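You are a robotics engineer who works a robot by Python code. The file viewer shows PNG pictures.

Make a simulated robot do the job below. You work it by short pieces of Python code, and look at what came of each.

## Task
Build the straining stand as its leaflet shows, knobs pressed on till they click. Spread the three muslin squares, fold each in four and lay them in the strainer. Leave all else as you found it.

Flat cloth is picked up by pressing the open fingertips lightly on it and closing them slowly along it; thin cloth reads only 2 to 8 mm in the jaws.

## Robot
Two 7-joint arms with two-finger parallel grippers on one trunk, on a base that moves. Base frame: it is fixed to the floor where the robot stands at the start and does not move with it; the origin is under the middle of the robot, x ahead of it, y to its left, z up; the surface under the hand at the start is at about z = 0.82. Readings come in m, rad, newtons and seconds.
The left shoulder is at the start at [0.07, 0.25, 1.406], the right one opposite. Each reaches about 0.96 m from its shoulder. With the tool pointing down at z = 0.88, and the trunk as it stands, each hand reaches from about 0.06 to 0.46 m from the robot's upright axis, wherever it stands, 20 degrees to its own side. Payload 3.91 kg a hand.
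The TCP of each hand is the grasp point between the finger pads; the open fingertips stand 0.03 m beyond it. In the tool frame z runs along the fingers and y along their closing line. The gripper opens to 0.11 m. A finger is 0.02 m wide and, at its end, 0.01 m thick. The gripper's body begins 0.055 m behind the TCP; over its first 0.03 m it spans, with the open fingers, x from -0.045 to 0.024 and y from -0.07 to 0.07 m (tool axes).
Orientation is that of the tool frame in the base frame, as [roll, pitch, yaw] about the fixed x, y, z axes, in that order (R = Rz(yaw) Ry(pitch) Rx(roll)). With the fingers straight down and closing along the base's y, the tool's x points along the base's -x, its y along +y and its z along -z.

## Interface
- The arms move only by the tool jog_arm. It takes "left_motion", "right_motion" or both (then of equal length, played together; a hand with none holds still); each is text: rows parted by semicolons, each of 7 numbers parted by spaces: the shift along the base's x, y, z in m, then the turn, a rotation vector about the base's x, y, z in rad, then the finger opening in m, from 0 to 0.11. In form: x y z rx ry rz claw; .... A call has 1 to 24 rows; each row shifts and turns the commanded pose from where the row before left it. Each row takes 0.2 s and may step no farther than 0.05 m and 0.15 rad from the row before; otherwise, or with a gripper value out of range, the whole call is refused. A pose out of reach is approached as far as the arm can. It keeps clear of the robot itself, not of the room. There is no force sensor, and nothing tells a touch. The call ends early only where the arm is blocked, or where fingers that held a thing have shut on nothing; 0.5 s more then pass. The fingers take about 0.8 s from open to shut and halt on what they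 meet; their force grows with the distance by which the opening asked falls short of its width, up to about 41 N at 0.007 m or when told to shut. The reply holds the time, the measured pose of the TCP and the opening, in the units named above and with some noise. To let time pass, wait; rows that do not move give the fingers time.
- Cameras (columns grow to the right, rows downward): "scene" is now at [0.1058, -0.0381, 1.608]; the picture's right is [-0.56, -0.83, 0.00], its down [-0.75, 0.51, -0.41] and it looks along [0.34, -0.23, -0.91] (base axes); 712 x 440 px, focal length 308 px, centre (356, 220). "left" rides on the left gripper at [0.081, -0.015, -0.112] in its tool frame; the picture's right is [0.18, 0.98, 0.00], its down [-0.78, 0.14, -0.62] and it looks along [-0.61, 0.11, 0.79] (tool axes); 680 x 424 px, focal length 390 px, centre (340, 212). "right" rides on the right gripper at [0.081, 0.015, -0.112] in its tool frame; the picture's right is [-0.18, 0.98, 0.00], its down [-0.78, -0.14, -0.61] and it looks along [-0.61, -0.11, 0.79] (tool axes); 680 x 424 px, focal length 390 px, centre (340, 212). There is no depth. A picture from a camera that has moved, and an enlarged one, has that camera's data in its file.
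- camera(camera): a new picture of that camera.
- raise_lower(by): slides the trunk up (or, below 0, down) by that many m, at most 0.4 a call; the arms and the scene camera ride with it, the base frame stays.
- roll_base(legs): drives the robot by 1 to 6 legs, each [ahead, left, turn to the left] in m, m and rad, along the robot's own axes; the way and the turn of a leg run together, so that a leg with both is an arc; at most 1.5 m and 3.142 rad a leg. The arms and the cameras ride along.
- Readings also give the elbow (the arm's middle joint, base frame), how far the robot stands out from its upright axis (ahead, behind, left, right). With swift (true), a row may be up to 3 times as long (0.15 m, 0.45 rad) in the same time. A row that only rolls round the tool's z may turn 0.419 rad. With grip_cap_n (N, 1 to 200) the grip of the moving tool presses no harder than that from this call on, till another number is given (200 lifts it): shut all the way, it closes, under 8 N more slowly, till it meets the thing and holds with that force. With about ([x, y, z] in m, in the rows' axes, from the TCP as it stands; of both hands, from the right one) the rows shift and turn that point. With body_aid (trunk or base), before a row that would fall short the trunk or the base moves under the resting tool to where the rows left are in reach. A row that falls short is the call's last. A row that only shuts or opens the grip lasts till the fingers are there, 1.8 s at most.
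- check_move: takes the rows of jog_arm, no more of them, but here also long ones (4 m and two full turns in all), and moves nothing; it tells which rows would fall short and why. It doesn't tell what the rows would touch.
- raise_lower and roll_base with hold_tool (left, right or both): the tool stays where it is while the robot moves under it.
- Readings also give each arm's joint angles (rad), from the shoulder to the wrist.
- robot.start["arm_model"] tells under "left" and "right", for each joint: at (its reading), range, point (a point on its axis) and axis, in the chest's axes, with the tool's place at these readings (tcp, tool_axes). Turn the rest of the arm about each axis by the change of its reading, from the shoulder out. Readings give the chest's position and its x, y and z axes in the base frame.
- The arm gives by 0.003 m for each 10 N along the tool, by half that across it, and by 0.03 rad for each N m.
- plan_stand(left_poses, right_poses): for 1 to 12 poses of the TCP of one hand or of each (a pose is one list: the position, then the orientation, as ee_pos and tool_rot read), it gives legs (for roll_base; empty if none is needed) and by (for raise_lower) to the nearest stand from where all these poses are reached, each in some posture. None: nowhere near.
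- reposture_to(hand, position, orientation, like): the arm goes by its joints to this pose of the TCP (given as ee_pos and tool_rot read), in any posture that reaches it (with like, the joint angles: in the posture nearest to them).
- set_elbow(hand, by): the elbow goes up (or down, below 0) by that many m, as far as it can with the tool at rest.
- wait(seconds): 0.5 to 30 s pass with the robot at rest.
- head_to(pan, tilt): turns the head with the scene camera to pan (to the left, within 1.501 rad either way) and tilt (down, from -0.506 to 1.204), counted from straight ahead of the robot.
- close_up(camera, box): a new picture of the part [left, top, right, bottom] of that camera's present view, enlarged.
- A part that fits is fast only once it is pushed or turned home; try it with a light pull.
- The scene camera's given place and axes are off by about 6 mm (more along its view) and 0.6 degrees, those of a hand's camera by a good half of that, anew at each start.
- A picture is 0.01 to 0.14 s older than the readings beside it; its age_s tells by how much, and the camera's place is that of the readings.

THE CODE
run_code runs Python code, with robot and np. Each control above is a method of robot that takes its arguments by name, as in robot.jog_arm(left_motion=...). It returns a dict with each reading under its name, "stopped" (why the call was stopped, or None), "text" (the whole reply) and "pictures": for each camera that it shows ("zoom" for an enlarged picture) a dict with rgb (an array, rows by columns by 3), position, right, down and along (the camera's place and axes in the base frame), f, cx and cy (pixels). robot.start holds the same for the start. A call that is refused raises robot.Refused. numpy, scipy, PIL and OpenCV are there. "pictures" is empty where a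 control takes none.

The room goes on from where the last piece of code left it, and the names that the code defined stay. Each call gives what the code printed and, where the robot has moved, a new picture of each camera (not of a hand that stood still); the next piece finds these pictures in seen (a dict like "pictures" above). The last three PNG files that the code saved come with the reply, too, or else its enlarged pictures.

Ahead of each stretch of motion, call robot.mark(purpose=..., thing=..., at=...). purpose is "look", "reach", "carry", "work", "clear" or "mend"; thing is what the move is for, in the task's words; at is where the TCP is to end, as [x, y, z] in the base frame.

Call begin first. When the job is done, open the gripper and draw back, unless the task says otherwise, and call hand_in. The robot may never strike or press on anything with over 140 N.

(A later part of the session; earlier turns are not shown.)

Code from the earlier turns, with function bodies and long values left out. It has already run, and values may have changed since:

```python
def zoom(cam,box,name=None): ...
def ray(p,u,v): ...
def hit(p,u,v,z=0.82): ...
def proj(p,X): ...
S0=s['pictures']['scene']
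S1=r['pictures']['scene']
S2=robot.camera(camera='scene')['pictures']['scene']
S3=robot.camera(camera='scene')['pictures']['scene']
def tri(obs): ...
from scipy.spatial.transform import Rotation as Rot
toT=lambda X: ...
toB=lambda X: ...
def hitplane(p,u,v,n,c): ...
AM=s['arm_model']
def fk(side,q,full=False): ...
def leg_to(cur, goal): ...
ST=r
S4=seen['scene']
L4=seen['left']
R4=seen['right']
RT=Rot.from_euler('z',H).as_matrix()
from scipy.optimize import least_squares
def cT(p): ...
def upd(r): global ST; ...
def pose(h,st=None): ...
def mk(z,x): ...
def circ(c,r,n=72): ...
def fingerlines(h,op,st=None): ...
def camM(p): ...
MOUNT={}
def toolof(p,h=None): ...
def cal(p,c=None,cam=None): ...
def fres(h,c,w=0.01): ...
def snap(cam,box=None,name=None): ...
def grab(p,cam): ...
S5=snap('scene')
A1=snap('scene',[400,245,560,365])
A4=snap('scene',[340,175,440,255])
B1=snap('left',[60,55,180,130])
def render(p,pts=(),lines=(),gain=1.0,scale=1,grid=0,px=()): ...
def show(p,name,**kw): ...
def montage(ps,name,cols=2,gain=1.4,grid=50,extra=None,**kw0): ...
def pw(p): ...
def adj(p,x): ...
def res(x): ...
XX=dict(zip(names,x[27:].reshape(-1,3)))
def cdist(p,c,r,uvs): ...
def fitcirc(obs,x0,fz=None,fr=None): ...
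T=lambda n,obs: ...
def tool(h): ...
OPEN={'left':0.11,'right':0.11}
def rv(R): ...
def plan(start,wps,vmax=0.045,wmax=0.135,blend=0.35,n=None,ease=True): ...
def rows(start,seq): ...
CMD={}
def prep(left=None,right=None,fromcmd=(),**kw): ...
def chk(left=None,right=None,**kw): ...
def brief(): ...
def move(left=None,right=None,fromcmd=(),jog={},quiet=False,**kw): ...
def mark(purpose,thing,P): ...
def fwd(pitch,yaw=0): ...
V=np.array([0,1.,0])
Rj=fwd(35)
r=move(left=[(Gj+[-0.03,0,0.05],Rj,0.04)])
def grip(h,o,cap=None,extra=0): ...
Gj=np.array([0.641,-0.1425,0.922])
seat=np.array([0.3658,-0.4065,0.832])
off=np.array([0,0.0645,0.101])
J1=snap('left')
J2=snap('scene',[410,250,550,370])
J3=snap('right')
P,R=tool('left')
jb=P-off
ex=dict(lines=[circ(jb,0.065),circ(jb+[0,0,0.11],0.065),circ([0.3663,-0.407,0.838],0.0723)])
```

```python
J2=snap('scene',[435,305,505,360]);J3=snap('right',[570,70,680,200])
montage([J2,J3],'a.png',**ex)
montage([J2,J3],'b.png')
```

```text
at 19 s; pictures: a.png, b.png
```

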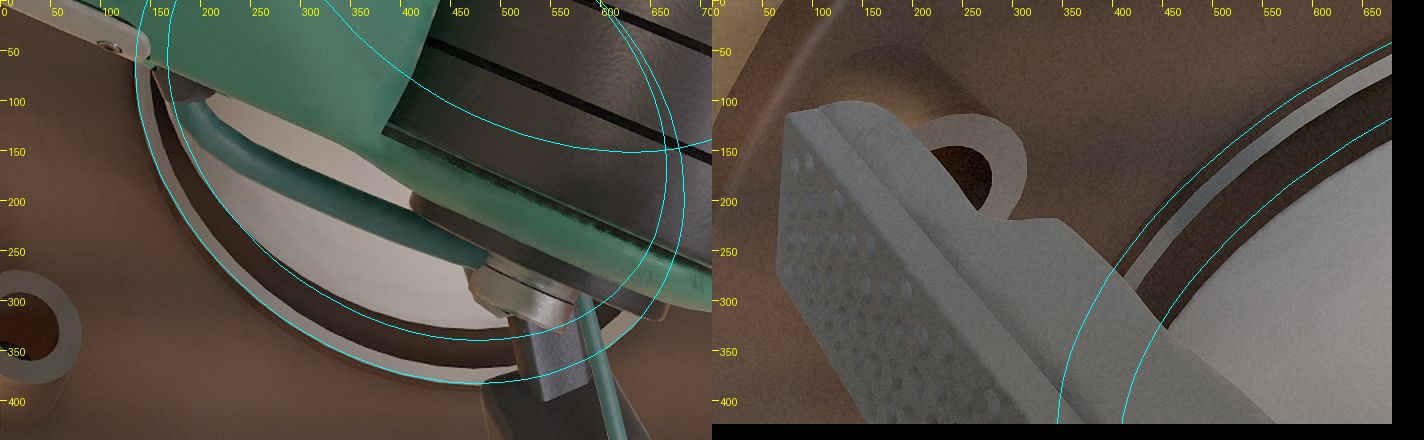

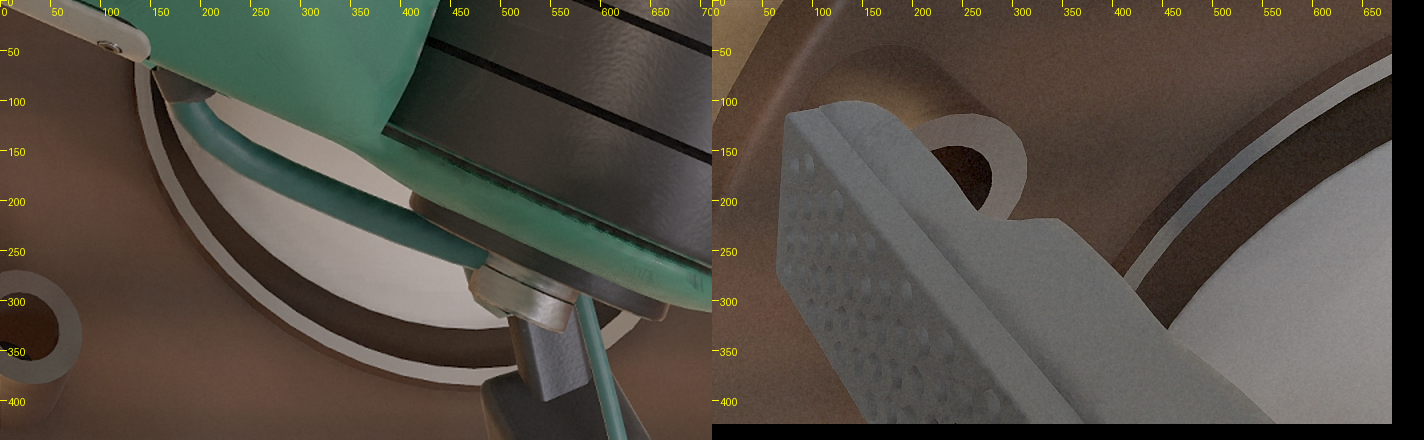

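```python
print('seat',fitcirc([(J2,[(150,85),(200,238),(300,325),(400,361),(470,368)]),(A1,[(226,252),(313,171),(463,310),(378,389)]),(J3,[(424,291),(500,200),(600,122),(679,75)])],[0.366,-0.407,0.84,0.068]))
print('jar',fitcirc([(J2,[(180,135),(225,218),(300,280),(400,320),(480,329)]),(J3,[(456,329),(520,255),(600,188),(679,141)])],[0.366,-0.407,0.85,0.065],fr=0.0645))
print('jar',fitcirc([(J2,[(180,135),(225,218),(300,280),(400,320),(480,329)]),(J3,[(456,329),(520,255),(600,188),(679,141)])],[0.366,-0.407,0.85,0.065],fz=0.848))
print(jb)
```

```text
seat (array([ 0.3646, -0.4043,  0.8406,  0.0681]), array([-5.2,  6.7,  5.2, -0.4, -2.1, -2.9,  0.3,  2.1, -1.3,  3.9,  1. , -3.2, -4.1]))
jar (array([ 0.3689, -0.4036,  0.8473,  0.0645]), array([-3.5,  3.8,  2.6, -0.1,  1.2,  4.3,  0.4, -1.6, -5.1,  0.1]))
jar (array([ 0.3695, -0.4038,  0.848 ,  0.0654]), array([-4.6,  3.6,  2.7,  0.1,  1. ,  3. ,  0.1, -1.2, -4.4,  0. ]))
[ 0.366  -0.4063  0.8482]
at 19 s; pictures: none, as the robot has not moved
```

```python
P,R=CMD['left']
move(left=[(P+[-0.0035,-0.0005,-0.003],R,0,0.15),(P+[-0.0035,-0.0005,-0.0165],R,0,0.2)],fromcmd=['left'])
J2=snap('scene',[435,305,505,360]);J3=snap('right',[570,70,680,200]);J1=snap('left')
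montage([J2,J3,J1],'b.png')
```

```text
4 rows, t 19.6
left [ 0.3623 -0.3413  0.9397] z [ 0.5793 -0.0063 -0.8151] x [-0.8151 -0.0081 -0.5792] open 0.0072 q [1.307, -0.19, -1.801, 1.728, -2.428, 1.679, -1.162] elb [0.3751 0.0057 1.1509]
right [ 0.2528 -0.6312  0.9717] z [-0.0003 -0.0016 -1.    ] x [-1.     -0.0043  0.0003] open 0.1099 q [-0.817, 1.185, 0.688, 2.302, 1.264, -1.623, 0.454] elb [-0.0895 -0.7754  1.1502]
at 20 s; pictures: scene, left, b.png
```

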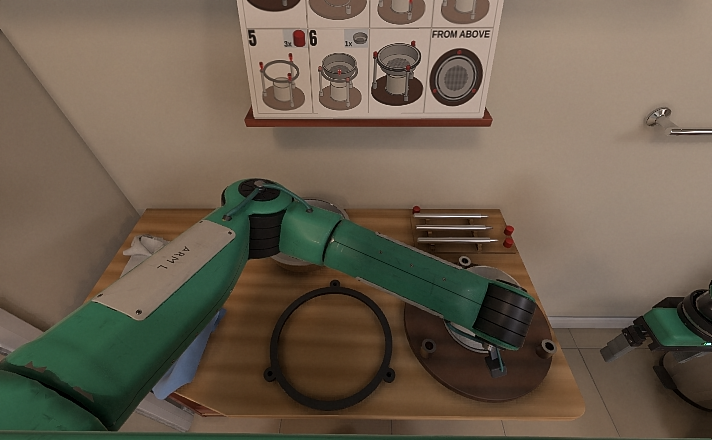

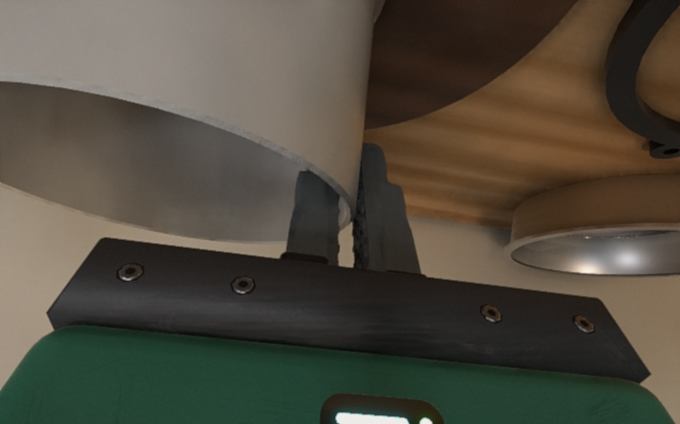

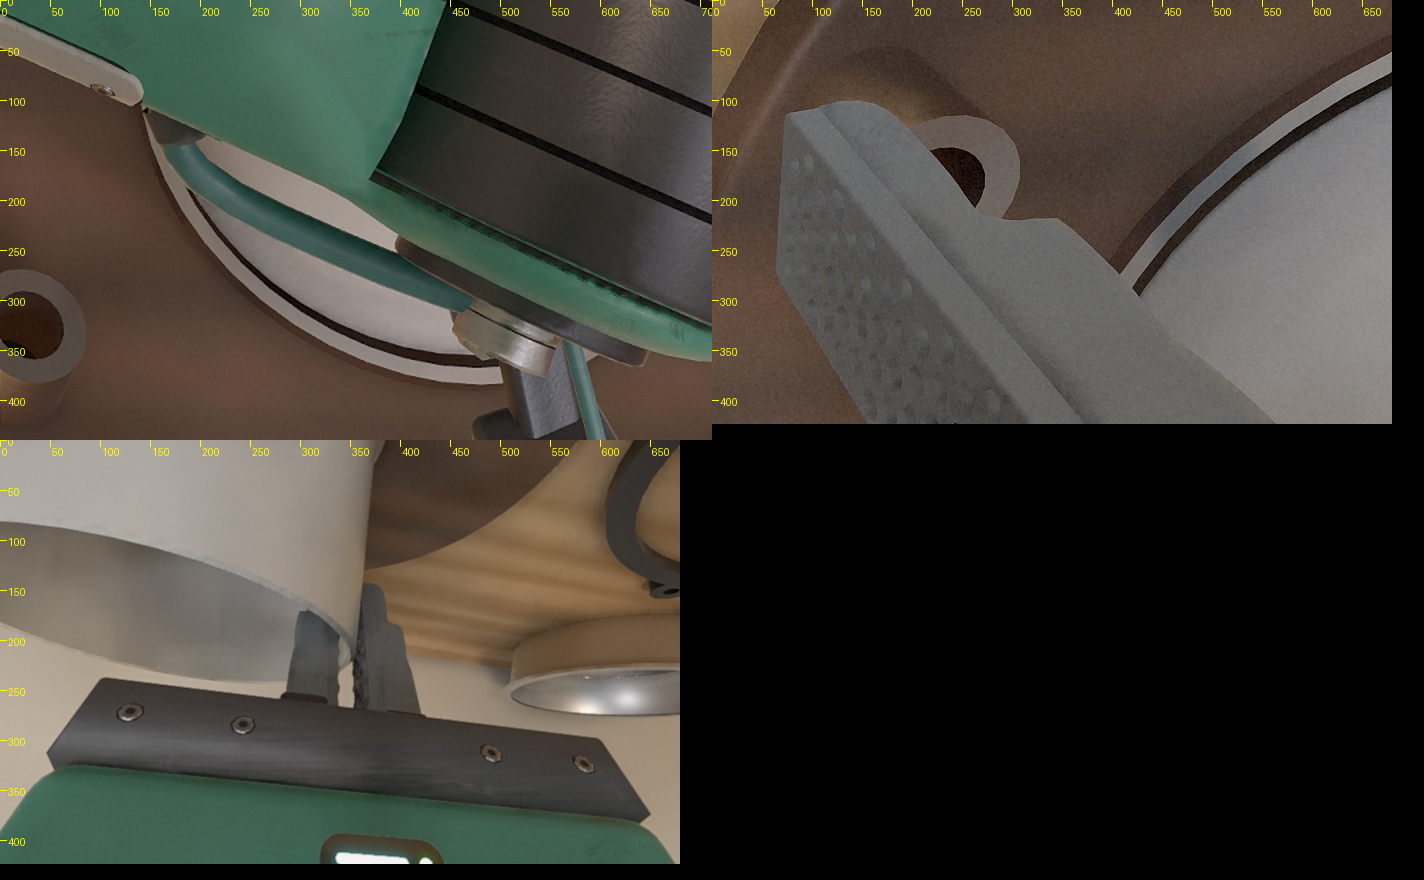

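```python
for z in (0.830,0.833,0.836,0.839):
    print(z,cdist(B1,[0.5008,-0.4042,z],0.0139,np.array([(400,80),(470,105),(521,185)],float)))
K1=snap('left',[330,0,430,62]);K2=snap('scene',[430,290,480,340])
montage([K1,K2],'b.png',gain=1.7)
```

```text
0.83 [ -8.3949 -19.7394 -13.5367]
0.833 [ -4.4813 -10.6802  -7.2199]
0.836 [ 0.6128 -1.4519 -0.1161]
0.839 [6.6107 7.9391 7.5699]
at 20 s; pictures: b.png
```

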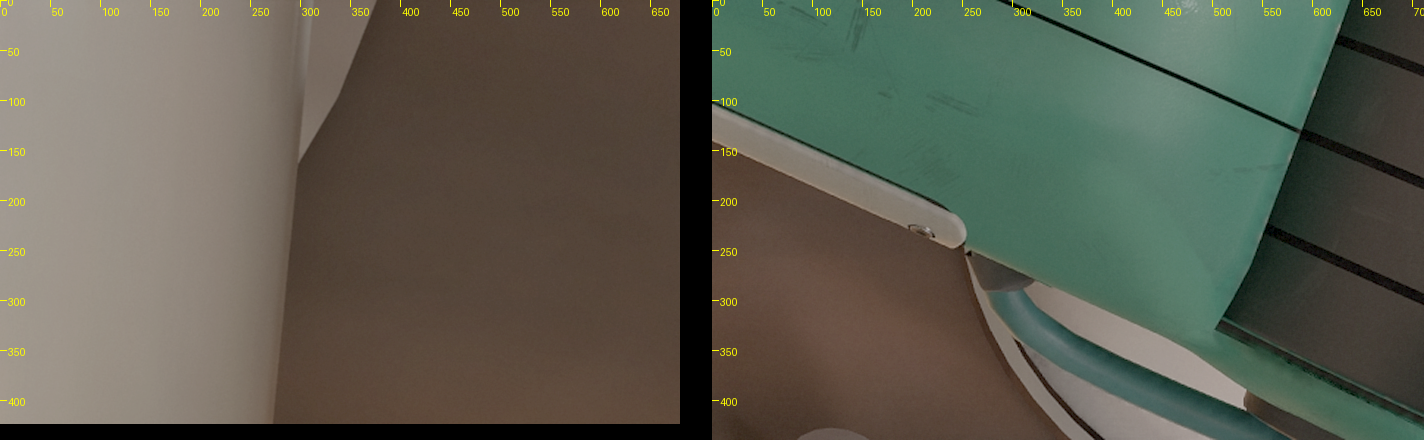

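```python
from scipy.ndimage import map_coordinates,gaussian_filter
def gray(p,sig=1.0): return gaussian_filter(p['rgb'].astype(float).mean(2),sig)
def edge(g,uv,n,rng=6,pol=0):
    t=np.arange(-rng,rng+0.01,0.25);xy=np.array(uv)[None]+t[:,None]*np.array(n)[None]
    v=map_coordinates(g,[xy[:,1]-0.5,xy[:,0]-0.5],order=1,mode='nearest');d=np.gradient(v,t)
    sc=np.abs(d) if pol==0 else d*pol
    i=sc.argmax();lo,hi=max(i-4,0),min(i+5,len(t));w=np.clip(sc[lo:hi]-0.5*sc[i],0,None)
    if w.sum()<=0: return xy[i],0
    return np.array(uv)+np.array(n)*(t[lo:hi]@w/w.sum()),sc[i]
def polyedge(p,pts,pol,rng=6,step=8):
    from scipy.interpolate import splprep,splev
    pts=np.array(pts,float);tck,_=splprep(pts.T,s=0,k=min(2,len(pts)-1));L=np.linalg.norm(np.diff(pts,axis=0),axis=1).sum()
    u=np.linspace(0,1,max(int(L/step),2));C=np.array(splev(u,tck)).T;D=np.array(splev(u,tck,der=1)).T;D/=np.linalg.norm(D,axis=1)[:,None]
    g=gray(p);return [edge(g,c,[d[1],-d[0]],rng,pol)[0] for c,d in zip(C,D)]
ej2=polyedge(J2,[(195,196),(240,255),(320,318),(400,348),(470,357)],1,6,15);es2=polyedge(J2,[(190,202),(240,268),(320,329),(400,360),(480,367)],-1,6,15)
ej3=polyedge(J3,[(432,292),(500,215),(600,135),(675,90)],-1,7,15);es3=polyedge(J3,[(425,283),(500,200),(600,121),(675,76)],1,7,15)
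montage([J2,J3],'b.png',extra=[dict(px=ej2+es2),dict(px=ej3+es3)])
a=fitcirc([(J2,es2),(J3,es3)],[0.366,-0.407,0.84,0.068],fr=0.068);print(a[0],a[1].std())
a=fitcirc([(J2,ej2),(J3,ej3)],[0.366,-0.407,0.84,0.065],fr=0.065);print(a[0],a[1].std())
for J,es,ej in ((J2,es2,ej2),(J3,es3,ej3)):
    print(fitcirc([(J,es)],[0.366,-0.407,0.84,0.068],fr=0.068,fz=0.841)[0],[fitcirc([(J,ej)],[0.366,-0.407,0.84,0.068],fr=0.065,fz=z)[0] for z in (0.836,0.841)])
```

```text
[ 0.3649 -0.4057  0.8408  0.068 ] 0.8736357972134839
[ 0.3661 -0.4044  0.8388  0.065 ] 1.1844093098347128
[ 0.3646 -0.4058  0.841   0.068 ] [array([ 0.3669, -0.4056,  0.836 ,  0.065 ]), array([ 0.365 , -0.4039,  0.841 ,  0.065 ])]
[ 0.3657 -0.4066  0.841   0.068 ] [array([ 0.369 , -0.4035,  0.836 ,  0.065 ]), array([ 0.3659, -0.407 ,  0.841 ,  0.065 ])]
at 20 s; pictures: b.png
```

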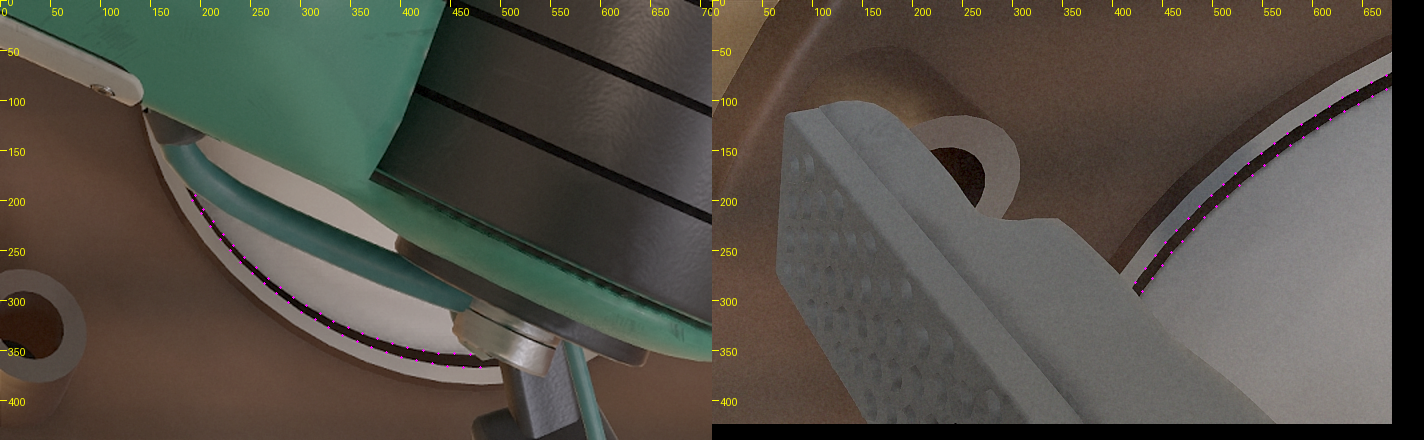

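```python
P,R=CMD['left']
move(left=[(P+[-0.001,-0.001,0.004],R,0,0.3)],fromcmd=['left'],quiet=True);print(tool('left')[0])
mark('clear','jar',P+[-0.02,0.06,0.08])
grip('left',0.03)
P,R=CMD['left']
move(left=[(P+[-0.015,0,0.05],R,0.03),(P+[-0.02,0.06,0.08],R,0.04)],fromcmd=['left'])
J2=snap('scene',[420,250,550,370]);J1=snap('left');J3=snap('right',[570,70,680,200])
ex=dict(lines=[circ([0.3649,-0.4057,0.836],0.065),circ([0.3649,-0.4057,0.946],0.065)])
montage([J2,J1,J3],'b.png',**ex)
```

```text
[ 0.3622 -0.342   0.9399]
left opening 0.0302 t 20.9
4 rows, t 22.2
left [ 0.3411 -0.2834  1.0169] z [ 0.5788 -0.0044 -0.8154] x [-0.8155 -0.0033 -0.5788] open 0.0403 q [1.504, -0.086, -1.756, 1.997, -2.243, 1.745, -1.054] elb [0.396  0.0458 1.2271]
right [ 0.2531 -0.6324  0.9713] z [-0.0007 -0.0003 -1.    ] x [-1.     -0.0038  0.0007] open 0.1099 q [-0.819, 1.183, 0.689, 2.302, 1.264, -1.623, 0.452] elb [-0.0903 -0.7757  1.1499]
at 22 s; pictures: scene, left, b.png
```

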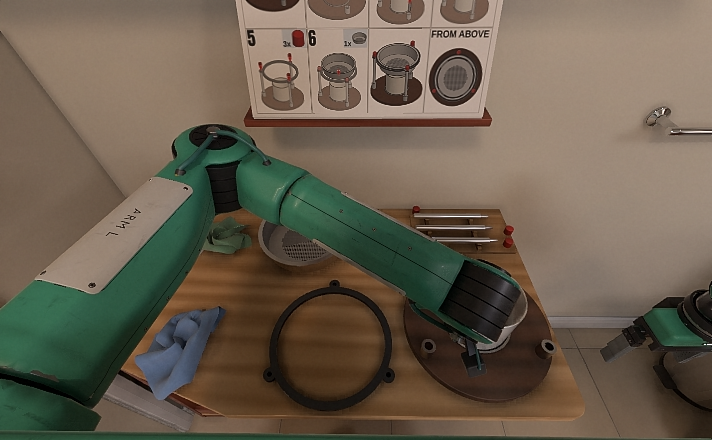

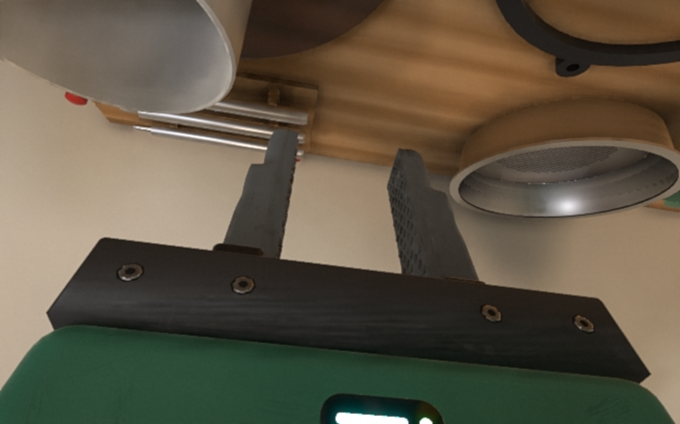

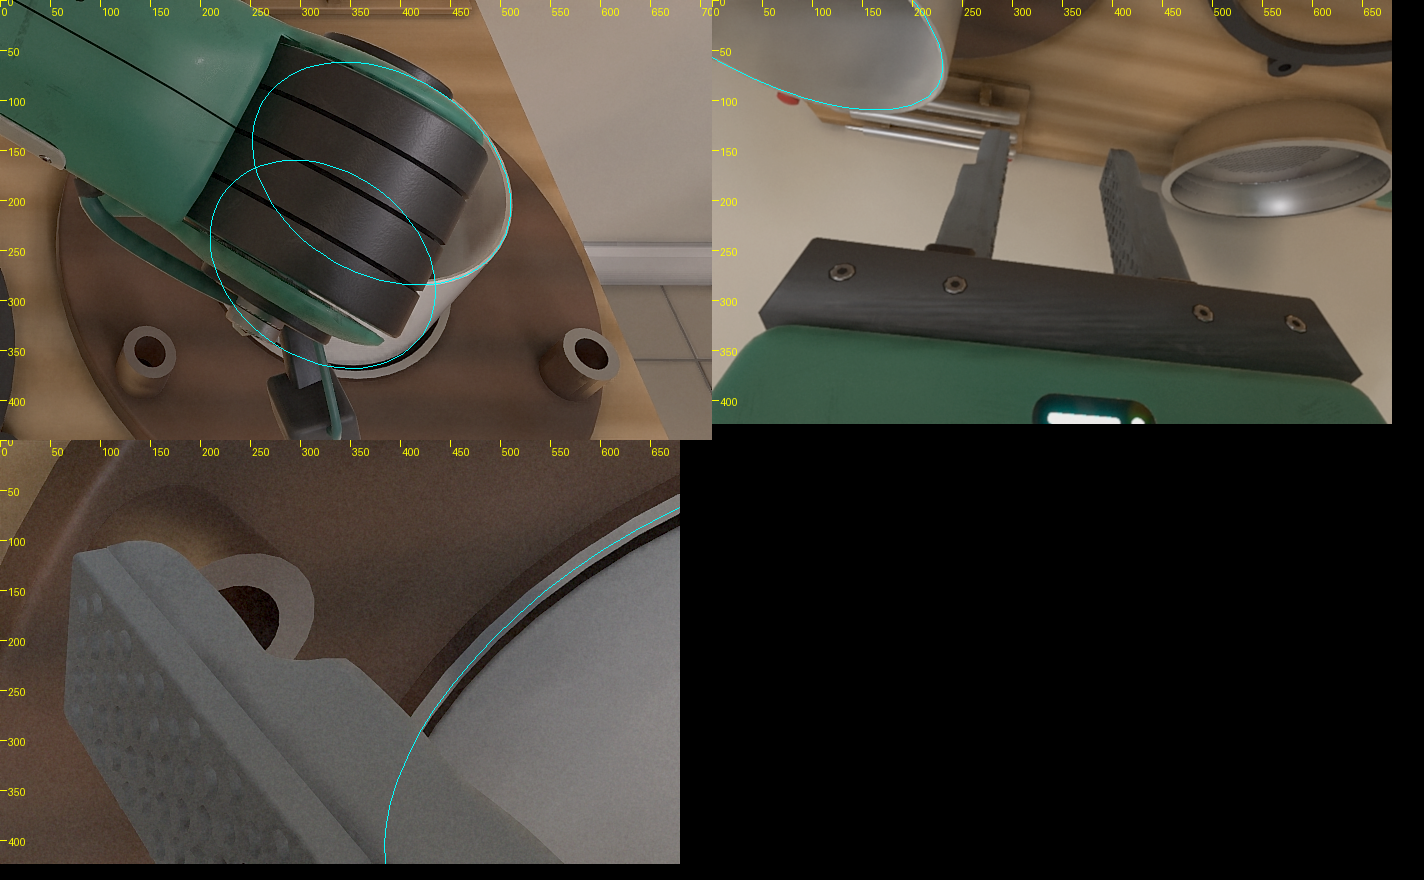

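```python
print('skirting',hit(S5,600,327,0.0),hit(S4,600,340,0.0),hit(R4,300,160,0.0))
print(tri([(S5,(657,116)),(S4,(618,168)),(S1,(569,234)),(S2,(324,183))]))
def chest():
    A=np.array(ST['chest axes']).T;return toT(ST['chest position']),RT.T@A
def sim(h,seq,q0=None,every=3,verbose=True):
    c,A=chest();q=np.array(ST[h+'_joint angles'] if q0 is None else q0,float);rg=np.array(AM[h]['range']);out=[]
    for k,(Pt,Rt_,o) in enumerate(seq):
        for it in range(40):
            P,R,pts,axs=fk(h,q,True);ep=A.T@(Pt-c)-P;er=rv(A.T@Rt_@R.T)
            if np.linalg.norm(ep)<2e-4 and np.linalg.norm(er)<1e-3: break
            J=np.r_[np.cross(axs,P-pts).T,0.3*axs.T];e=np.r_[ep,0.3*er]
            m=np.minimum(q-rg[:,0],rg[:,1]-q);Wi=np.diag(np.clip(m/0.4,0.02,1))
            dq=Wi@J.T@np.linalg.solve(J@Wi@J.T+1e-4*np.eye(6),e);q=np.clip(q+dq*min(1,0.2/np.abs(dq).max()),rg[:,0],rg[:,1])
        out.append((q.copy(),c+A@pts[3],c+A@pts[5],np.linalg.norm(ep)))
        if verbose and (k%every==0 or k==len(seq)-1): print(k,np.round(q,2),'elb',np.round(out[-1][1],2),'wr',np.round(out[-1][2],2),'err %.3f %.3f'%(np.linalg.norm(ep),np.linalg.norm(er)))
    return out
ZG=0.020
def tcp_for(Xg,R,zg=ZG): return np.array(Xg)-R[:,2]*zg
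Rp=fwd(-45,-90)
rod_u=[0.5825,0.6265,0.6715];g1=np.array([rod_u[0],-0.305-0.063,0.846])
SOCK={'far':XX['sf'].copy(),'left':XX['sl'].copy(),'right':XX['sr'].copy()}
st=(*tool('right'),0.11)
w1=[(np.array([0.42,-0.56,1.03]),fwd(-22,-45),0.06),(tcp_for(g1,Rp)+[0,-0.03,0.06],Rp,0.03),(tcp_for(g1,Rp),Rp,0.03)]
o1=sim('right',plan(st,w1))
def turnpath(X0,Xm,X1,yaw1,n=6,R0_=None):
    out=[]
    for t in np.linspace(0,1,n+1)[1:]:
        R=fwd(-45+90*t,-90+(yaw1+90)*t);X=(1-t)**2*X0+2*t*(1-t)*Xm+t*t*X1;out.append((tcp_for(X,R),R,0))
    return out
w2=[(tcp_for(g1+[-0.01,-0.01,0.06],Rp),Rp,0)]+turnpath(g1+[-0.01,-0.01,0.06],np.array([0.53,-0.50,1.04]),SOCK['far']+[0,-0.02,0.10],85)
o2=sim('right',plan((w1[-1][0],Rp,0),w2),o1[-1][0])
print('left');o3=sim('left',plan((*tool('left'),0.04),[(np.array([0.45,0.07,1.06]),fwd(50,-85),0.04)]))
```

```text
skirting [ 0.7247 -1.3399 -0.    ] [ 0.721  -1.4229  0.    ] [ 0.7745 -0.8528  0.    ]
(array([ 0.7213, -0.8278,  1.127 ]), [array([ 1.1, -0.5]), array([-0.4,  0.5]), array([-0.3, -1.3]), array([0.3, 1. ])])
0 [-0.77  1.27  0.63  2.26  1.33 -1.6   0.55] elb [-0.06 -0.79  1.17] wr [ 0.27 -0.63  1.17] err 0.000 0.000
3 [-0.72  1.77  0.43  2.04  1.77 -1.32  0.94] elb [ 0.07 -0.79  1.31] wr [ 0.37 -0.62  1.19] err 0.000 0.000
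6 [-0.89  2.05  0.54  1.79  2.17 -1.25  1.11] elb [ 0.16 -0.75  1.36] wr [ 0.47 -0.61  1.21] err 0.000 0.000
9 [-1.13  2.25  0.59  1.58  2.55 -1.04  1.19] elb [ 0.24 -0.71  1.35] wr [ 0.53 -0.59  1.15] err 0.000 0.000
12 [-1.15  2.39  0.63  1.43  2.86 -0.84  1.24] elb [ 0.28 -0.66  1.36] wr [ 0.58 -0.56  1.18] err 0.100 0.198
15 [-1.15  2.44  0.71  1.43  2.86 -0.66  1.27] elb [ 0.29 -0.65  1.37] wr [ 0.6  -0.51  1.2 ] err 0.214 0.392
0 [-1.15  2.43  0.71  1.44  2.86 -0.68  1.29] elb [ 0.29 -0.65  1.37] wr [ 0.59 -0.52  1.2 ] err 0.185 0.346
3 [-1.15  2.51  0.59  1.38  2.86 -0.9   1.2 ] elb [ 0.31 -0.63  1.38] wr [ 0.6  -0.52  1.18] err 0.086 0.163
6 [-1.15  2.57  0.52  1.35  2.74 -1.04  1.04] elb [ 0.32 -0.61  1.38] wr [ 0.61 -0.52  1.17] err 0.035 0.065
9 [-1.15  2.57  0.6   1.44  2.4  -1.09  0.96] elb [ 0.32 -0.61  1.38] wr [ 0.59 -0.47  1.17] err 0.004 0.007
12 [-1.08  2.53  0.6   1.61  2.15 -1.    0.82] elb [ 0.3  -0.62  1.4 ] wr [ 0.56 -0.45  1.19] err 0.000 0.000
15 [-0.99  2.48  0.54  1.77  1.94 -0.83  0.63] elb [ 0.28 -0.64  1.42] wr [ 0.51 -0.46  1.2 ] err 0.000 0.000
18 [-0.93  2.38  0.49  1.89  1.77 -0.64  0.38] elb [ 0.25 -0.67  1.42] wr [ 0.47 -0.48  1.2 ] err 0.000 0.000
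21 [-0.98  2.22  0.55  1.92  1.85 -0.53 -0.14] elb [ 0.22 -0.71  1.38] wr [ 0.45 -0.52  1.18] err 0.000 0.000
24 [-1.14  2.1   0.7   1.84  2.27 -0.56 -0.95] elb [ 0.2  -0.74  1.33] wr [ 0.46 -0.55  1.15] err 0.000 0.000
27 [-1.15  2.2   0.58  1.71  2.86 -0.68 -1.72] elb [ 0.23 -0.72  1.34] wr [ 0.49 -0.57  1.12] err 0.000 0.001
left
0 [ 1.51 -0.02 -1.77  2.05 -2.28  1.69 -1.11] elb [0.4  0.07 1.23] wr [ 0.23 -0.26  1.17] err 0.000 0.000
3 [ 1.59  0.36 -1.85  2.29 -2.45  1.33 -1.45] elb [0.38 0.22 1.26] wr [ 0.27 -0.12  1.18] err 0.000 0.000
6 [ 1.7   0.76 -1.98  2.34 -2.42  0.78 -1.97] elb [0.3  0.36 1.29] wr [0.32 0.01 1.18] err 0.000 0.000
9 [ 2.18  0.82 -2.57  2.22 -1.62  0.08 -3.  ] elb [0.24 0.38 1.4 ] wr [0.37 0.12 1.18] err 0.011 0.044
12 [ 2.35  0.84 -2.57  2.01 -2.86 -0.58 -1.91] elb [0.21 0.39 1.44] wr [0.44 0.16 1.26] err 0.146 0.266
at 22 s; pictures: none, as the robot has not moved
```

```python
def ik(h,Pt,Rt_,qp,w=None,ch=None):
    c,A=ch or chest();rg=np.array(AM[h]['range']);qp=np.array(qp,float);w=np.array(w if w is not None else [0.3,1,1,0.1,0.2,0.1,0.05])
    def f(q):
        P,R=fk(h,q);return np.r_[(A.T@(Pt-c)-P)*300,rv(A.T@Rt_@R.T)*100,(q-qp)*w]
    o=least_squares(f,np.clip(qp,rg[:,0]+0.05,rg[:,1]-0.05),bounds=(rg[:,0]+0.02,rg[:,1]-0.02))
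    P,R,pts,_=fk(h,o.x,True)
    return o.x,c+A@pts[3],np.linalg.norm(o.fun[:6])
QN=[0.1,0.5,0,1.6,0,-1.2,0]
Pl,Rl=np.array([0.45,0.05,1.06]),fwd(50,-80)
print(ik('left',Pl,Rl,QN));print(ik('left',np.array([0.5,0.0,1.05]),fwd(50,-70),QN))
print(ik('right',tcp_for(g1,Rp),Rp,QN))
for n,yaw in (('far',85),('left',45),('right',45)):
    R=fwd(45,yaw);print(n,ik('right',tcp_for(SOCK[n]+[0,0,0.03],R),R,QN))
chk(right=w1)
def chk_long(h,wps):
    st=(*tool(h),OPEN[h]);rw=rows(st,[(np.array(w[0]),w[1],w[2]) for w in wps])
    r=robot.check_move(**{h+'_motion':'; '.join(rw)});print(r['text'])
chk_long('right',w1+w2)
```

```text
(array([ 0.4087,  0.4385, -0.0439,  2.0268,  1.372 , -1.7695, -0.6881]), array([0.1618, 0.2683, 0.9322]), np.float64(0.0007943590842484801))
(array([ 0.4674,  0.3406, -0.1576,  1.9683,  1.1441, -1.6495, -0.5715]), array([0.1874, 0.23  , 0.9283]), np.float64(0.0017231067655507945))
(array([ 0.5445,  0.2837, -0.0988,  1.2451,  1.0955, -1.7146,  1.7173]), array([ 0.2164, -0.5108,  0.9379]), np.float64(0.001470229345448475))
far (array([ 0.3391,  0.4284, -0.0284,  1.6474,  1.239 , -1.7472, -1.1845]), array([ 0.1401, -0.5664,  0.9197]), np.float64(0.0006252298263419607))
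left (array([-0.3584,  0.3899, -0.2196,  2.4933,  0.5217, -1.2665, -0.2758]), array([-0.112 , -0.549 ,  0.9015]), np.float64(0.02140314323410396))
right (array([-0.6017,  0.5825,  0.5093,  2.2622,  1.2981, -1.2202, -0.7807]), array([-0.1715, -0.6293,  0.9755]), np.float64(0.006819226619035852))
16 rows: right hand would fall short: row 12, 13, 14, 15, 16 (row 12: joint 1, 5 at its end (1 is at the shoulder); short by 0.025 m and 0.087 rad; another posture of the arm reaches the last pose; with body_aid the robot looks for a place from which the rows are in reach)
right hand would fall short: row 2, 3, 4, 5, 6 (row 2: joint 1, 5 at its end (1 is at the shoulder); short by 0.094 m and 0.332 rad; another posture of the arm reaches the last pose; with body_aid the robot looks for a place from which the rows are in reach)
at 22 s; pictures: scene
```

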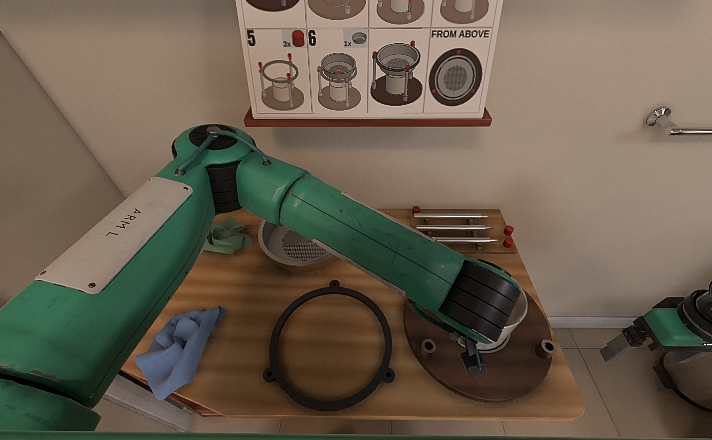

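```python
def boxpts(lo,hi,n=(3,5,3)):
    g=np.meshgrid(*[np.linspace(a,b,k) for a,b,k in zip(lo,hi,n)]);return np.stack([a.ravel() for a in g],1)
def handpts(h,op):
    t,M=MOUNT[h]
    cam=t+boxpts([-0.021,-0.021,-0.04],[0.021,0.021,0.002],(3,3,3))@M.T
    body=boxpts([-0.045,-0.06,-0.11],[0.024,0.06,-0.055],(5,9,3))
    car=np.r_[boxpts([-0.012,op/2,-0.075],[0.022,op/2+0.016,-0.05],(2,2,2)),boxpts([-0.012,-op/2-0.016,-0.075],[0.022,-op/2,-0.05],(2,2,2))]
    return {'body':np.r_[body,car],'cam':cam}
def sd_box(X,lo,hi):
    d=np.maximum(np.array(lo)-X,X-np.array(hi));return np.linalg.norm(np.maximum(d,0),axis=1)+np.minimum(d.max(1),0)
def sd_cyl(X,c,r,z0,z1):
    d=np.stack([np.linalg.norm(X[:,:2]-np.array(c)[:2],axis=1)-r,np.maximum(z0-X[:,2],X[:,2]-z1)],1);return np.linalg.norm(np.maximum(d,0),axis=1)+np.minimum(d.max(1),0)
CEN=np.array([0.3649,-0.4057,0.836])
OBST={'table':lambda X:sd_box(X,[0.18,-0.58,0.3],[0.735,0.5,0.82]),'wall':lambda X:0.735-X[:,0],'lwall':lambda X:0.55-X[:,1],
 'handle':lambda X:sd_box(X,[0.08,0.50,0.98],[0.26,0.6,1.08]),
 'ledge':lambda X:sd_box(X,[0.585,-0.397,1.168],[0.74,0.067,1.2]),'leaflet':lambda X:sd_box(X,[0.61,-0.38,1.19],[0.74,0.05,1.49]),
 'shelf':lambda X:sd_box(X,[0.45,-0.9,1.53],[0.74,0.6,1.6]),'rail':lambda X:sd_box(X,[0.66,-1.4,1.09],[0.74,-0.8,1.16]),
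 'plate':lambda X:sd_cyl(X,CEN,0.155,0.82,0.84),'jar':lambda X:sd_cyl(X,CEN,0.066,0.82,0.947),
 'strainer':lambda X:sd_cyl(X,[0.6007,-0.005],0.12,0.82,0.875),'rack':lambda X:sd_box(X,[0.555,-0.57,0.82],[0.70,-0.3,0.855])}
for n in SOCK: OBST['s'+n]=lambda X,n=n:sd_cyl(X,SOCK[n],0.014,0.82,0.868)
def rodobs(n): return lambda X:sd_cyl(X,SOCK[n],0.009,0.82,1.05)
def clear(h,q,op=0.03,extra={},skip=(),ch=None):
    c,A=ch or chest();P,R,pts,_=fk(h,q,True);P=c+A@P;R=A@R;pts=c+pts@A.T
    parts={k:(P+v@R.T,0) for k,v in handpts(h,op).items()}
    li=lambda a,b,n:a+np.linspace(0,1,n)[:,None]*(b-a)
    parts['upper']=(li(pts[1],pts[3],10),0.062);parts['fore']=(li(pts[3],pts[5],16),0.048);parts['wrist']=(li(pts[5],P-R[:,2]*0.12,3),0.047)
    out=[]
    for on,f in {**OBST,**extra}.items():
        if on in skip: continue
        for pn,(X,r_) in parts.items(): out.append((float(f(X).min()-r_),pn,on))
    return sorted(out)
def evalpath(h,seq,q0=None,extra={},skip=(),top=3):
    o=sim(h,seq,q0,verbose=False);best={}
    for (q,e,w,err),sq in zip(o,seq):
        for d,pn,on in clear(h,q,sq[2],extra,skip)[:5]: best[(pn,on)]=min(best.get((pn,on),9),d)
    rg=np.array(AM[h]['range']);Q=np.array([a[0] for a in o]);mg=np.minimum(Q-rg[:,0],rg[:,1]-Q).min(0)
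    print('   rows',len(seq),'err %.3f'%max(a[3] for a in o),'jmargin',np.round(mg,2),'qend',np.round(Q[-1],2),'elb',np.round(o[-1][1],2),[(k,round(v,3)) for k,v in sorted(best.items(),key=lambda a:a[1])[:top]])
    return Q[-1]
for q2 in (0.5,0.8,1.1):
    qp,el,er=ik('right',tcp_for(g1,Rp),Rp,[0.1,q2,0,1.6,0,-1.2,0],w=[0.1,2,0.1,0.1,0.1,0.1,0.05]);print('pick',np.round(qp,2),el,er,clear('right',qp)[:3])
    for n,yaws,ext in (('far',(85,),{}),('left',(30,-30,-60),{'r1':rodobs('far')}),('right',(30,60,90),{'r1':rodobs('far'),'r2':rodobs('left')})):
        for yaw in yaws:
            R=fwd(45,yaw);print('  ',n,yaw,end='')
            w=[(tcp_for(g1+[-0.01,-0.01,0.06],Rp),Rp,0)]+turnpath(g1+[-0.01,-0.01,0.06],np.array([0.53,-0.50,1.06]) if n!='left' else np.array([0.5,-0.3,1.12]),SOCK[n]+[0,0,0.13],yaw)+[(tcp_for(SOCK[n]+[0,0,0.03],R),R,0)]
            evalpath('right',plan((tcp_for(g1,Rp),Rp,0),w),qp,ext,skip=('rack',))
```

```text
pick [ 0.61  0.49 -0.44  1.25  1.41 -1.49  1.79] [ 0.2184 -0.5822  0.9739] 0.00030851626868552923 [(0.01217510857357429, 'body', 'rack'), (0.02879662686195222, 'body', 'plate'), (0.029469522627420943, 'body', 'sfar')]
   far 85   rows 30 err 0.000 jmargin [1.66 0.92 1.72 0.58 1.16 0.06 1.11] qend [ 0.51  0.85 -0.59  1.65  1.66 -1.27 -1.13] elb [ 0.15 -0.7   1.03] [(('fore', 'ledge'), 0.011), (('wrist', 'ledge'), 0.011), (('cam', 'ledge'), 0.013)]
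   left 30   rows 24 err 0.092 jmargin [1.46 0.92 1.39 0.   1.42 0.04 1.1 ] qend [ 0.31  0.98 -1.17  2.51  0.01 -1.15  0.95] elb [ 0.08 -0.72  1.03] [(('fore', 'ledge'), -0.023), (('wrist', 'ledge'), -0.022), (('body', 'r1'), -0.007)]
   left -30   rows 19 err 0.000 jmargin [1.36 0.65 0.35 0.   1.42 0.   0.18] qend [ 1.38  0.26 -2.22  2.37  0.66 -2.    2.78] elb [ 0.38 -0.49  1.17] [(('body', 'r1'), -0.002), (('fore', 'ledge'), -0.001), (('wrist', 'ledge'), 0.0)]
   left -60   rows 17 err 0.013 jmargin [1.36 0.63 0.52 0.2  1.43 0.   0.  ] qend [ 1.33  0.24 -2.04  2.19  1.04 -2.01  3.  ] elb [ 0.38 -0.48  1.16] [(('body', 'r1'), -0.006), (('cam', 'ledge'), 0.005), (('fore', 'ledge'), 0.007)]
   right 30   rows 24 err 0.000 jmargin [1.39 0.61 0.9  0.01 1.42 0.08 1.11] qend [ 0.78  1.73 -1.67  2.35 -0.07 -0.27  1.23] elb [-0.03 -0.8   1.28] [(('body', 'r1'), 0.007), (('cam', 'ledge'), 0.019), (('wrist', 'r1'), 0.046)]
   right 60   rows 28 err 0.000 jmargin [1.36 0.68 1.22 0.17 0.54 0.07 1.11] qend [ 0.56  1.71 -1.34  2.17  2.33 -0.33 -1.44] elb [-0.02 -0.8   1.29] [(('body', 'r1'), 0.006), (('cam', 'ledge'), 0.019), (('wrist', 'ledge'), 0.04)]
   right 90   rows 31 err 0.000 jmargin [1.32 0.8  1.73 0.3  0.45 0.05 1.11] qend [ 0.21  1.58 -0.84  1.99  2.28 -0.85 -1.7 ] elb [ 0.02 -0.8   1.25] [(('body', 'r1'), 0.007), (('cam', 'ledge'), 0.018), (('fore', 'ledge'), 0.033)]
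pick [ 0.95  0.75 -1.22  1.25  1.97 -1.09  1.74] [ 0.2525 -0.6594  1.0837] 0.0021232575343084247 [(0.012177597355397696, 'body', 'rack'), (0.02879689220289318, 'body', 'plate'), (0.029469631366580255, 'body', 'sfar')]
   far 85   rows 30 err 0.000 jmargin [1.61 1.19 1.18 0.58 0.85 0.34 1.17] qend [ 0.95  1.05 -1.28  1.65  2.   -0.94 -1.22] elb [ 0.18 -0.74  1.14] [(('fore', 'ledge'), 0.011), (('wrist', 'ledge'), 0.011), (('cam', 'ledge'), 0.013)]
   left 30   rows 24 err 0.096 jmargin [1.5  1.13 0.68 0.   0.89 0.36 1.14] qend [ 0.96  0.99 -1.88  2.51 -0.08 -1.16  1.37] elb [ 0.19 -0.73  1.12] [(('fore', 'ledge'), -0.023), (('wrist', 'ledge'), -0.022), (('body', 'r1'), -0.007)]
   left -30   rows 19 err 0.000 jmargin [1.34 0.64 0.33 0.   0.89 0.02 0.16] qend [ 1.41  0.24 -2.24  2.37  0.68 -1.98  2.81] elb [ 0.39 -0.48  1.18] [(('body', 'r1'), -0.002), (('fore', 'ledge'), -0.001), (('wrist', 'ledge'), 0.0)]
   left -60   rows 17 err 0.013 jmargin [1.36 0.63 0.52 0.2  0.89 0.   0.  ] qend [ 1.33  0.24 -2.04  2.19  1.04 -2.01  3.  ] elb [ 0.38 -0.48  1.16] [(('body', 'r1'), -0.006), (('cam', 'ledge'), 0.005), (('fore', 'ledge'), 0.007)]
   right 30   rows 24 err 0.000 jmargin [1.62 0.66 0.4  0.01 0.89 0.41 1.17] qend [ 1.35  1.76 -2.17  2.35  0.28 -0.28  0.82] elb [-0.06 -0.8   1.26] [(('body', 'r1'), 0.007), (('cam', 'ledge'), 0.019), (('wrist', 'r1'), 0.046)]
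   right 60   rows 28 err 0.000 jmargin [1.64 0.71 0.71 0.17 0.71 0.38 1.17] qend [ 1.13  1.71 -1.85  2.17  2.15 -0.39 -1.29] elb [-0.04 -0.8   1.27] [(('body', 'r1'), 0.006), (('cam', 'ledge'), 0.019), (('wrist', 'ledge'), 0.04)]
   right 90   rows 31 err 0.000 jmargin [1.64 0.87 0.94 0.3  0.59 0.34 1.17] qend [ 1.01  1.58 -1.63  1.99  2.27 -0.86 -1.69] elb [ 0.01 -0.8   1.25] [(('body', 'r1'), 0.007), (('cam', 'ledge'), 0.018), (('fore', 'ledge'), 0.033)]
pick [ 1.11  0.77 -1.5   1.25  2.18 -0.98  1.67] [ 0.2692 -0.6662  1.1239] 0.013284439034278669 [(0.01219021186449365, 'body', 'rack'), (0.028798227761801746, 'body', 'plate'), (0.029470636488575, 'body', 'sfar')]
   far 85   rows 30 err 0.000 jmargin [1.41 1.2  0.91 0.58 0.69 0.47 1.25] qend [ 1.13  1.06 -1.52  1.65  2.12 -0.85 -1.28] elb [ 0.19 -0.74  1.17] [(('fore', 'ledge'), 0.011), (('wrist', 'ledge'), 0.011), (('cam', 'ledge'), 0.013)]
   left 30   rows 24 err 0.097 jmargin [1.27 1.13 0.41 0.   0.69 0.53 1.2 ] qend [ 1.21  0.92 -2.16  2.51 -0.12 -1.18  1.55] elb [ 0.23 -0.71  1.16] [(('fore', 'ledge'), -0.023), (('wrist', 'ledge'), -0.022), (('body', 'r1'), -0.007)]
   left -30   rows 19 err 0.000 jmargin [1.18 0.56 0.24 0.   0.69 0.11 0.07] qend [ 1.51  0.15 -2.33  2.37  0.77 -1.88  2.93] elb [ 0.4  -0.45  1.22] [(('body', 'r1'), -0.002), (('fore', 'ledge'), -0.001), (('wrist', 'ledge'), 0.0)]
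   left -60   rows 17 err 0.013 jmargin [1.16 0.63 0.52 0.2  0.69 0.   0.  ] qend [ 1.33  0.24 -2.04  2.19  1.04 -2.01  3.  ] elb [ 0.38 -0.48  1.16] [(('body', 'r1'), -0.006), (('cam', 'ledge'), 0.005), (('fore', 'ledge'), 0.007)]
   right 30   rows 24 err 0.000 jmargin [1.38 0.64 0.2  0.01 0.69 0.54 1.24] qend [ 1.58  1.8  -2.36  2.35  0.47 -0.3   0.6 ] elb [-0.08 -0.79  1.24] [(('body', 'r1'), 0.007), (('cam', 'ledge'), 0.019), (('wrist', 'r1'), 0.046)]
   right 60   rows 28 err 0.000 jmargin [1.41 0.7  0.45 0.17 0.69 0.51 1.24] qend [ 1.42  1.73 -2.12  2.17  2.07 -0.44 -1.23] elb [-0.05 -0.8   1.25] [(('body', 'r1'), 0.006), (('cam', 'ledge'), 0.019), (('wrist', 'ledge'), 0.04)]
   right 90   rows 31 err 0.000 jmargin [1.42 0.87 0.65 0.3  0.6  0.47 1.24] qend [ 1.3   1.58 -1.92  1.99  2.27 -0.86 -1.69] elb [ 0.01 -0.8   1.25] [(('body', 'r1'), 0.007), (('cam', 'ledge'), 0.018), (('fore', 'ledge'), 0.033)]
at 22 s; pictures: none, as the robot has not moved
```

```python
print(tri([(S3,(510,128)),(S1,(17,181)),(S4,(68,33))]));print(tri([(S1,(508,136)),(S2,(235,114)),(S4,(556,31))]))
print(tri([(S1,(263,263)),(S3,(652,319)),(S0,(302,30))]))
Pq,Rq=toolof(L4)
for uv in ((103,238),(598,296),(47,315),(650,375)):
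    X=hitplane(L4,*uv,Rq[:,0],Rq[:,0]@Pq+0.024);print(Rq.T@(X-Pq))
print(Rq.T@(hitplane(A4,263,100,Rq[:,0],Rq[:,0]@Pq+0.024)-Pq),Rq.T@(hitplane(A4,678,100,Rq[:,0],Rq[:,0]@Pq+0.02)-Pq))
c0,A0=chest()
for dz in (0,0.08,0.12):
    ch=(c0+[0,0,dz],A0);print('dz',dz)
    for k in range(3):
        g=np.array([rod_u[k],-0.368,0.846]);R=Rot.from_rotvec(V*np.radians(-12 if k==2 else 0)).as_matrix()@fwd(-40,-90)
        q,el,er=ik('right',tcp_for(g,R),R,[0.1,0.6,0,1.6,0,-1.2,0],w=[0.1,2,0.1,0.1,0.1,0.1,0.05],ch=ch);print(' pick',k,np.round(q,2),np.round(el,2),round(er,3),[(round(a,3),b,c) for a,b,c in clear('right',q,ch=ch)[:2]])
    for n,yaws in (('left',(20,35)),('right',(60,100))):
        for yaw in yaws:
            R=fwd(50,yaw)
            for hz in (0.03,0.09):
                q,el,er=ik('right',tcp_for(SOCK[n]+[0,0,hz],R),R,[0.1,0.9,0,1.6,0,-1.2,0],w=[0.1,2,0.1,0.1,0.1,0.1,0.05],ch=ch);print(' ',n,yaw,hz,np.round(q,2),np.round(el,2),round(er,3),[(round(a,3),b,c) for a,b,c in clear('right',q,ch=ch)[:2]])
```

```text
(array([0.7258, 0.4141, 1.446 ]), [array([-0.3,  0.1]), array([ 0.9, -0.5]), array([-0.5,  0.2])])
(array([ 0.7306, -0.5232,  1.4451]), [array([ 0.2, -0.1]), array([-0.2,  0.1]), array([0.1, 0.1])])
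(array([0.7519, 0.0662, 1.1771]), [array([ 0.8, -0.1]), array([0.1, 0.3]), array([-1. , -0.2])])
[ 0.024  -0.0529 -0.0561]
[ 0.024   0.0522 -0.0555]
[ 0.024  -0.0529 -0.0743]
[ 0.024   0.0519 -0.0742]
[ 0.024   0.0565 -0.0972] [ 0.02   -0.0561 -0.094 ]
dz 0
 pick 0 [ 0.69  0.59 -0.67  1.28  1.48 -1.39  1.86] [ 0.23 -0.61  1.  ] 0.0 [(0.019, 'body', 'rack'), (0.03, 'body', 'sfar')]
 pick 1 [ 0.88  0.58 -0.91  1.07  1.65 -1.3   1.78] [ 0.27 -0.61  1.05] 0.001 [(0.019, 'body', 'rack'), (0.048, 'body', 'wall')]
 pick 2 [ 0.94  0.57 -1.    1.01  1.71 -1.11  1.61] [ 0.29 -0.6   1.06] 0.002 [(0.006, 'body', 'rack'), (0.011, 'body', 'wall')]
  left 20 0.03 [ 0.11  0.86 -1.07  2.49 -0.25 -1.21  1.02] [ 0.04 -0.69  0.98] 3.44 [(0.03, 'body', 'jar'), (0.069, 'body', 'sleft')]
  left 20 0.09 [ 0.14  0.76 -0.96  2.49 -0.12 -1.28  0.9 ] [ 0.05 -0.67  0.96] 17.401 [(0.025, 'body', 'jar'), (0.067, 'wrist', 'jar')]
  left 35 0.03 [-0.11  0.88 -0.74  2.49  0.08 -0.94  0.59] [-0.01 -0.7   0.99] 1.756 [(0.017, 'body', 'jar'), (0.056, 'wrist', 'jar')]
  left 35 0.09 [-0.07  0.8  -0.59  2.49  0.3  -1.02  0.42] [-0.   -0.68  0.97] 15.068 [(0.004, 'body', 'jar'), (0.046, 'wrist', 'jar')]
  right 60 0.03 [-0.73  0.9   0.44  2.13  1.7  -1.01 -1.1 ] [-0.15 -0.72  1.06] 0.0 [(0.08, 'body', 'sright'), (0.099, 'cam', 'table')]
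  right 60 0.09 [-0.73  0.89  0.59  2.22  1.72 -1.12 -0.98] [-0.15 -0.72  1.06] 0.0 [(0.13, 'body', 'sright'), (0.134, 'body', 'jar')]
  right 100 0.03 [-0.26  0.9   0.19  1.89  1.79 -1.66 -1.53] [-0.04 -0.72  1.01] 0.0 [(0.077, 'body', 'jar'), (0.08, 'body', 'sright')]
  right 100 0.09 [ 0.75  1.59 -1.22  1.97  2.36 -1.11 -1.77] [ 0.01 -0.8   1.25] 0.029 [(0.113, 'body', 'jar'), (0.13, 'body', 'sright')]
dz 0.08
 pick 0 [ 0.72  0.58 -0.87  1.1   1.6  -1.21  1.71] [ 0.24 -0.61  1.09] 0.001 [(0.019, 'body', 'rack'), (0.03, 'body', 'sfar')]
 pick 1 [ 0.94  0.54 -1.21  0.87  1.89 -1.13  1.58] [ 0.29 -0.59  1.13] 0.003 [(0.019, 'body', 'rack'), (0.048, 'body', 'wall')]
 pick 2 [ 0.99  0.5  -1.29  0.78  2.   -0.96  1.38] [ 0.3  -0.58  1.14] 0.006 [(0.006, 'body', 'rack'), (0.011, 'body', 'wall')]
  left 20 0.03 [ 0.14  0.88 -1.23  2.33 -0.4  -1.08  1.2 ] [ 0.04 -0.7   1.07] 0.001 [(0.038, 'body', 'jar'), (0.08, 'body', 'sleft')]
  left 20 0.09 [ 0.14  0.89 -1.14  2.48 -0.28 -1.2   1.08] [ 0.05 -0.7   1.07] 0.001 [(0.069, 'body', 'jar'), (0.111, 'wrist', 'jar')]
  left 35 0.03 [-0.1   0.89 -0.89  2.32 -0.1  -0.77  0.73] [-0.01 -0.7   1.07] 0.0 [(0.021, 'body', 'jar'), (0.061, 'wrist', 'jar')]
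  left 35 0.09 [-0.11  0.9  -0.78  2.46  0.03 -0.91  0.63] [-0.01 -0.7   1.08] 0.0 [(0.051, 'body', 'jar'), (0.095, 'wrist', 'jar')]
  right 60 0.03 [-0.67  0.9   0.23  1.98  1.71 -0.88 -1.26] [-0.14 -0.72  1.13] 0.0 [(0.08, 'body', 'sright'), (0.099, 'cam', 'table')]
  right 60 0.09 [-0.72  0.9   0.39  2.1   1.69 -0.97 -1.14] [-0.15 -0.72  1.14] 0.0 [(0.13, 'body', 'sright'), (0.134, 'body', 'jar')]
  right 100 0.03 [-0.24  0.9   0.01  1.74  1.75 -1.53 -1.69] [-0.04 -0.71  1.09] 0.0 [(0.077, 'body', 'jar'), (0.08, 'body', 'sright')]
  right 100 0.09 [-0.26  0.9   0.15  1.86  1.78 -1.62 -1.57] [-0.04 -0.72  1.09] 0.0 [(0.114, 'body', 'jar'), (0.13, 'body', 'sright')]
dz 0.12
 pick 0 [ 0.77  0.57 -1.04  0.99  1.74 -1.11  1.61] [ 0.25 -0.6   1.13] 0.002 [(0.019, 'body', 'rack'), (0.03, 'body', 'sfar')]
 pick 1 [ 0.96  0.48 -1.34  0.72  2.03 -1.08  1.46] [ 0.3  -0.57  1.17] 0.008 [(0.019, 'body', 'rack'), (0.048, 'body', 'wall')]
 pick 2 [ 0.98  0.43 -1.37  0.61  2.13 -0.94  1.24] [ 0.31 -0.55  1.17] 0.013 [(0.006, 'body', 'rack'), (0.011, 'body', 'wall')]
  left 20 0.03 [ 0.19  0.87 -1.33  2.22 -0.47 -1.03  1.3 ] [ 0.06 -0.69  1.11] 0.001 [(0.038, 'body', 'jar'), (0.08, 'body', 'sleft')]
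  left 20 0.09 [ 0.13  0.88 -1.19  2.38 -0.36 -1.12  1.15] [ 0.04 -0.7   1.11] 0.001 [(0.069, 'body', 'jar'), (0.111, 'wrist', 'jar')]
  left 35 0.03 [-0.05  0.89 -0.99  2.21 -0.21 -0.7   0.84] [-0.   -0.7   1.11] 0.0 [(0.021, 'body', 'jar'), (0.061, 'wrist', 'jar')]
  left 35 0.09 [-0.11  0.9  -0.85  2.37 -0.06 -0.81  0.68] [-0.01 -0.7   1.11] 0.0 [(0.051, 'body', 'jar'), (0.095, 'wrist', 'jar')]
  right 60 0.03 [-0.61  0.89  0.11  1.89  1.73 -0.83 -1.35] [-0.13 -0.71  1.16] 0.0 [(0.08, 'body', 'sright'), (0.099, 'cam', 'table')]
  right 60 0.09 [-0.69  0.9   0.28  2.02  1.7  -0.91 -1.22] [-0.14 -0.72  1.17] 0.0 [(0.13, 'body', 'sright'), (0.134, 'body', 'jar')]
  right 100 0.03 [-0.21  0.9  -0.09  1.66  1.74 -1.47 -1.77] [-0.03 -0.71  1.13] 0.0 [(0.077, 'body', 'jar'), (0.08, 'body', 'sright')]
  right 100 0.09 [-0.25  0.9   0.06  1.78  1.75 -1.56 -1.65] [-0.04 -0.71  1.13] 0.0 [(0.114, 'body', 'jar'), (0.13, 'body', 'sright')]
at 22 s; pictures: none, as the robot has not moved
```

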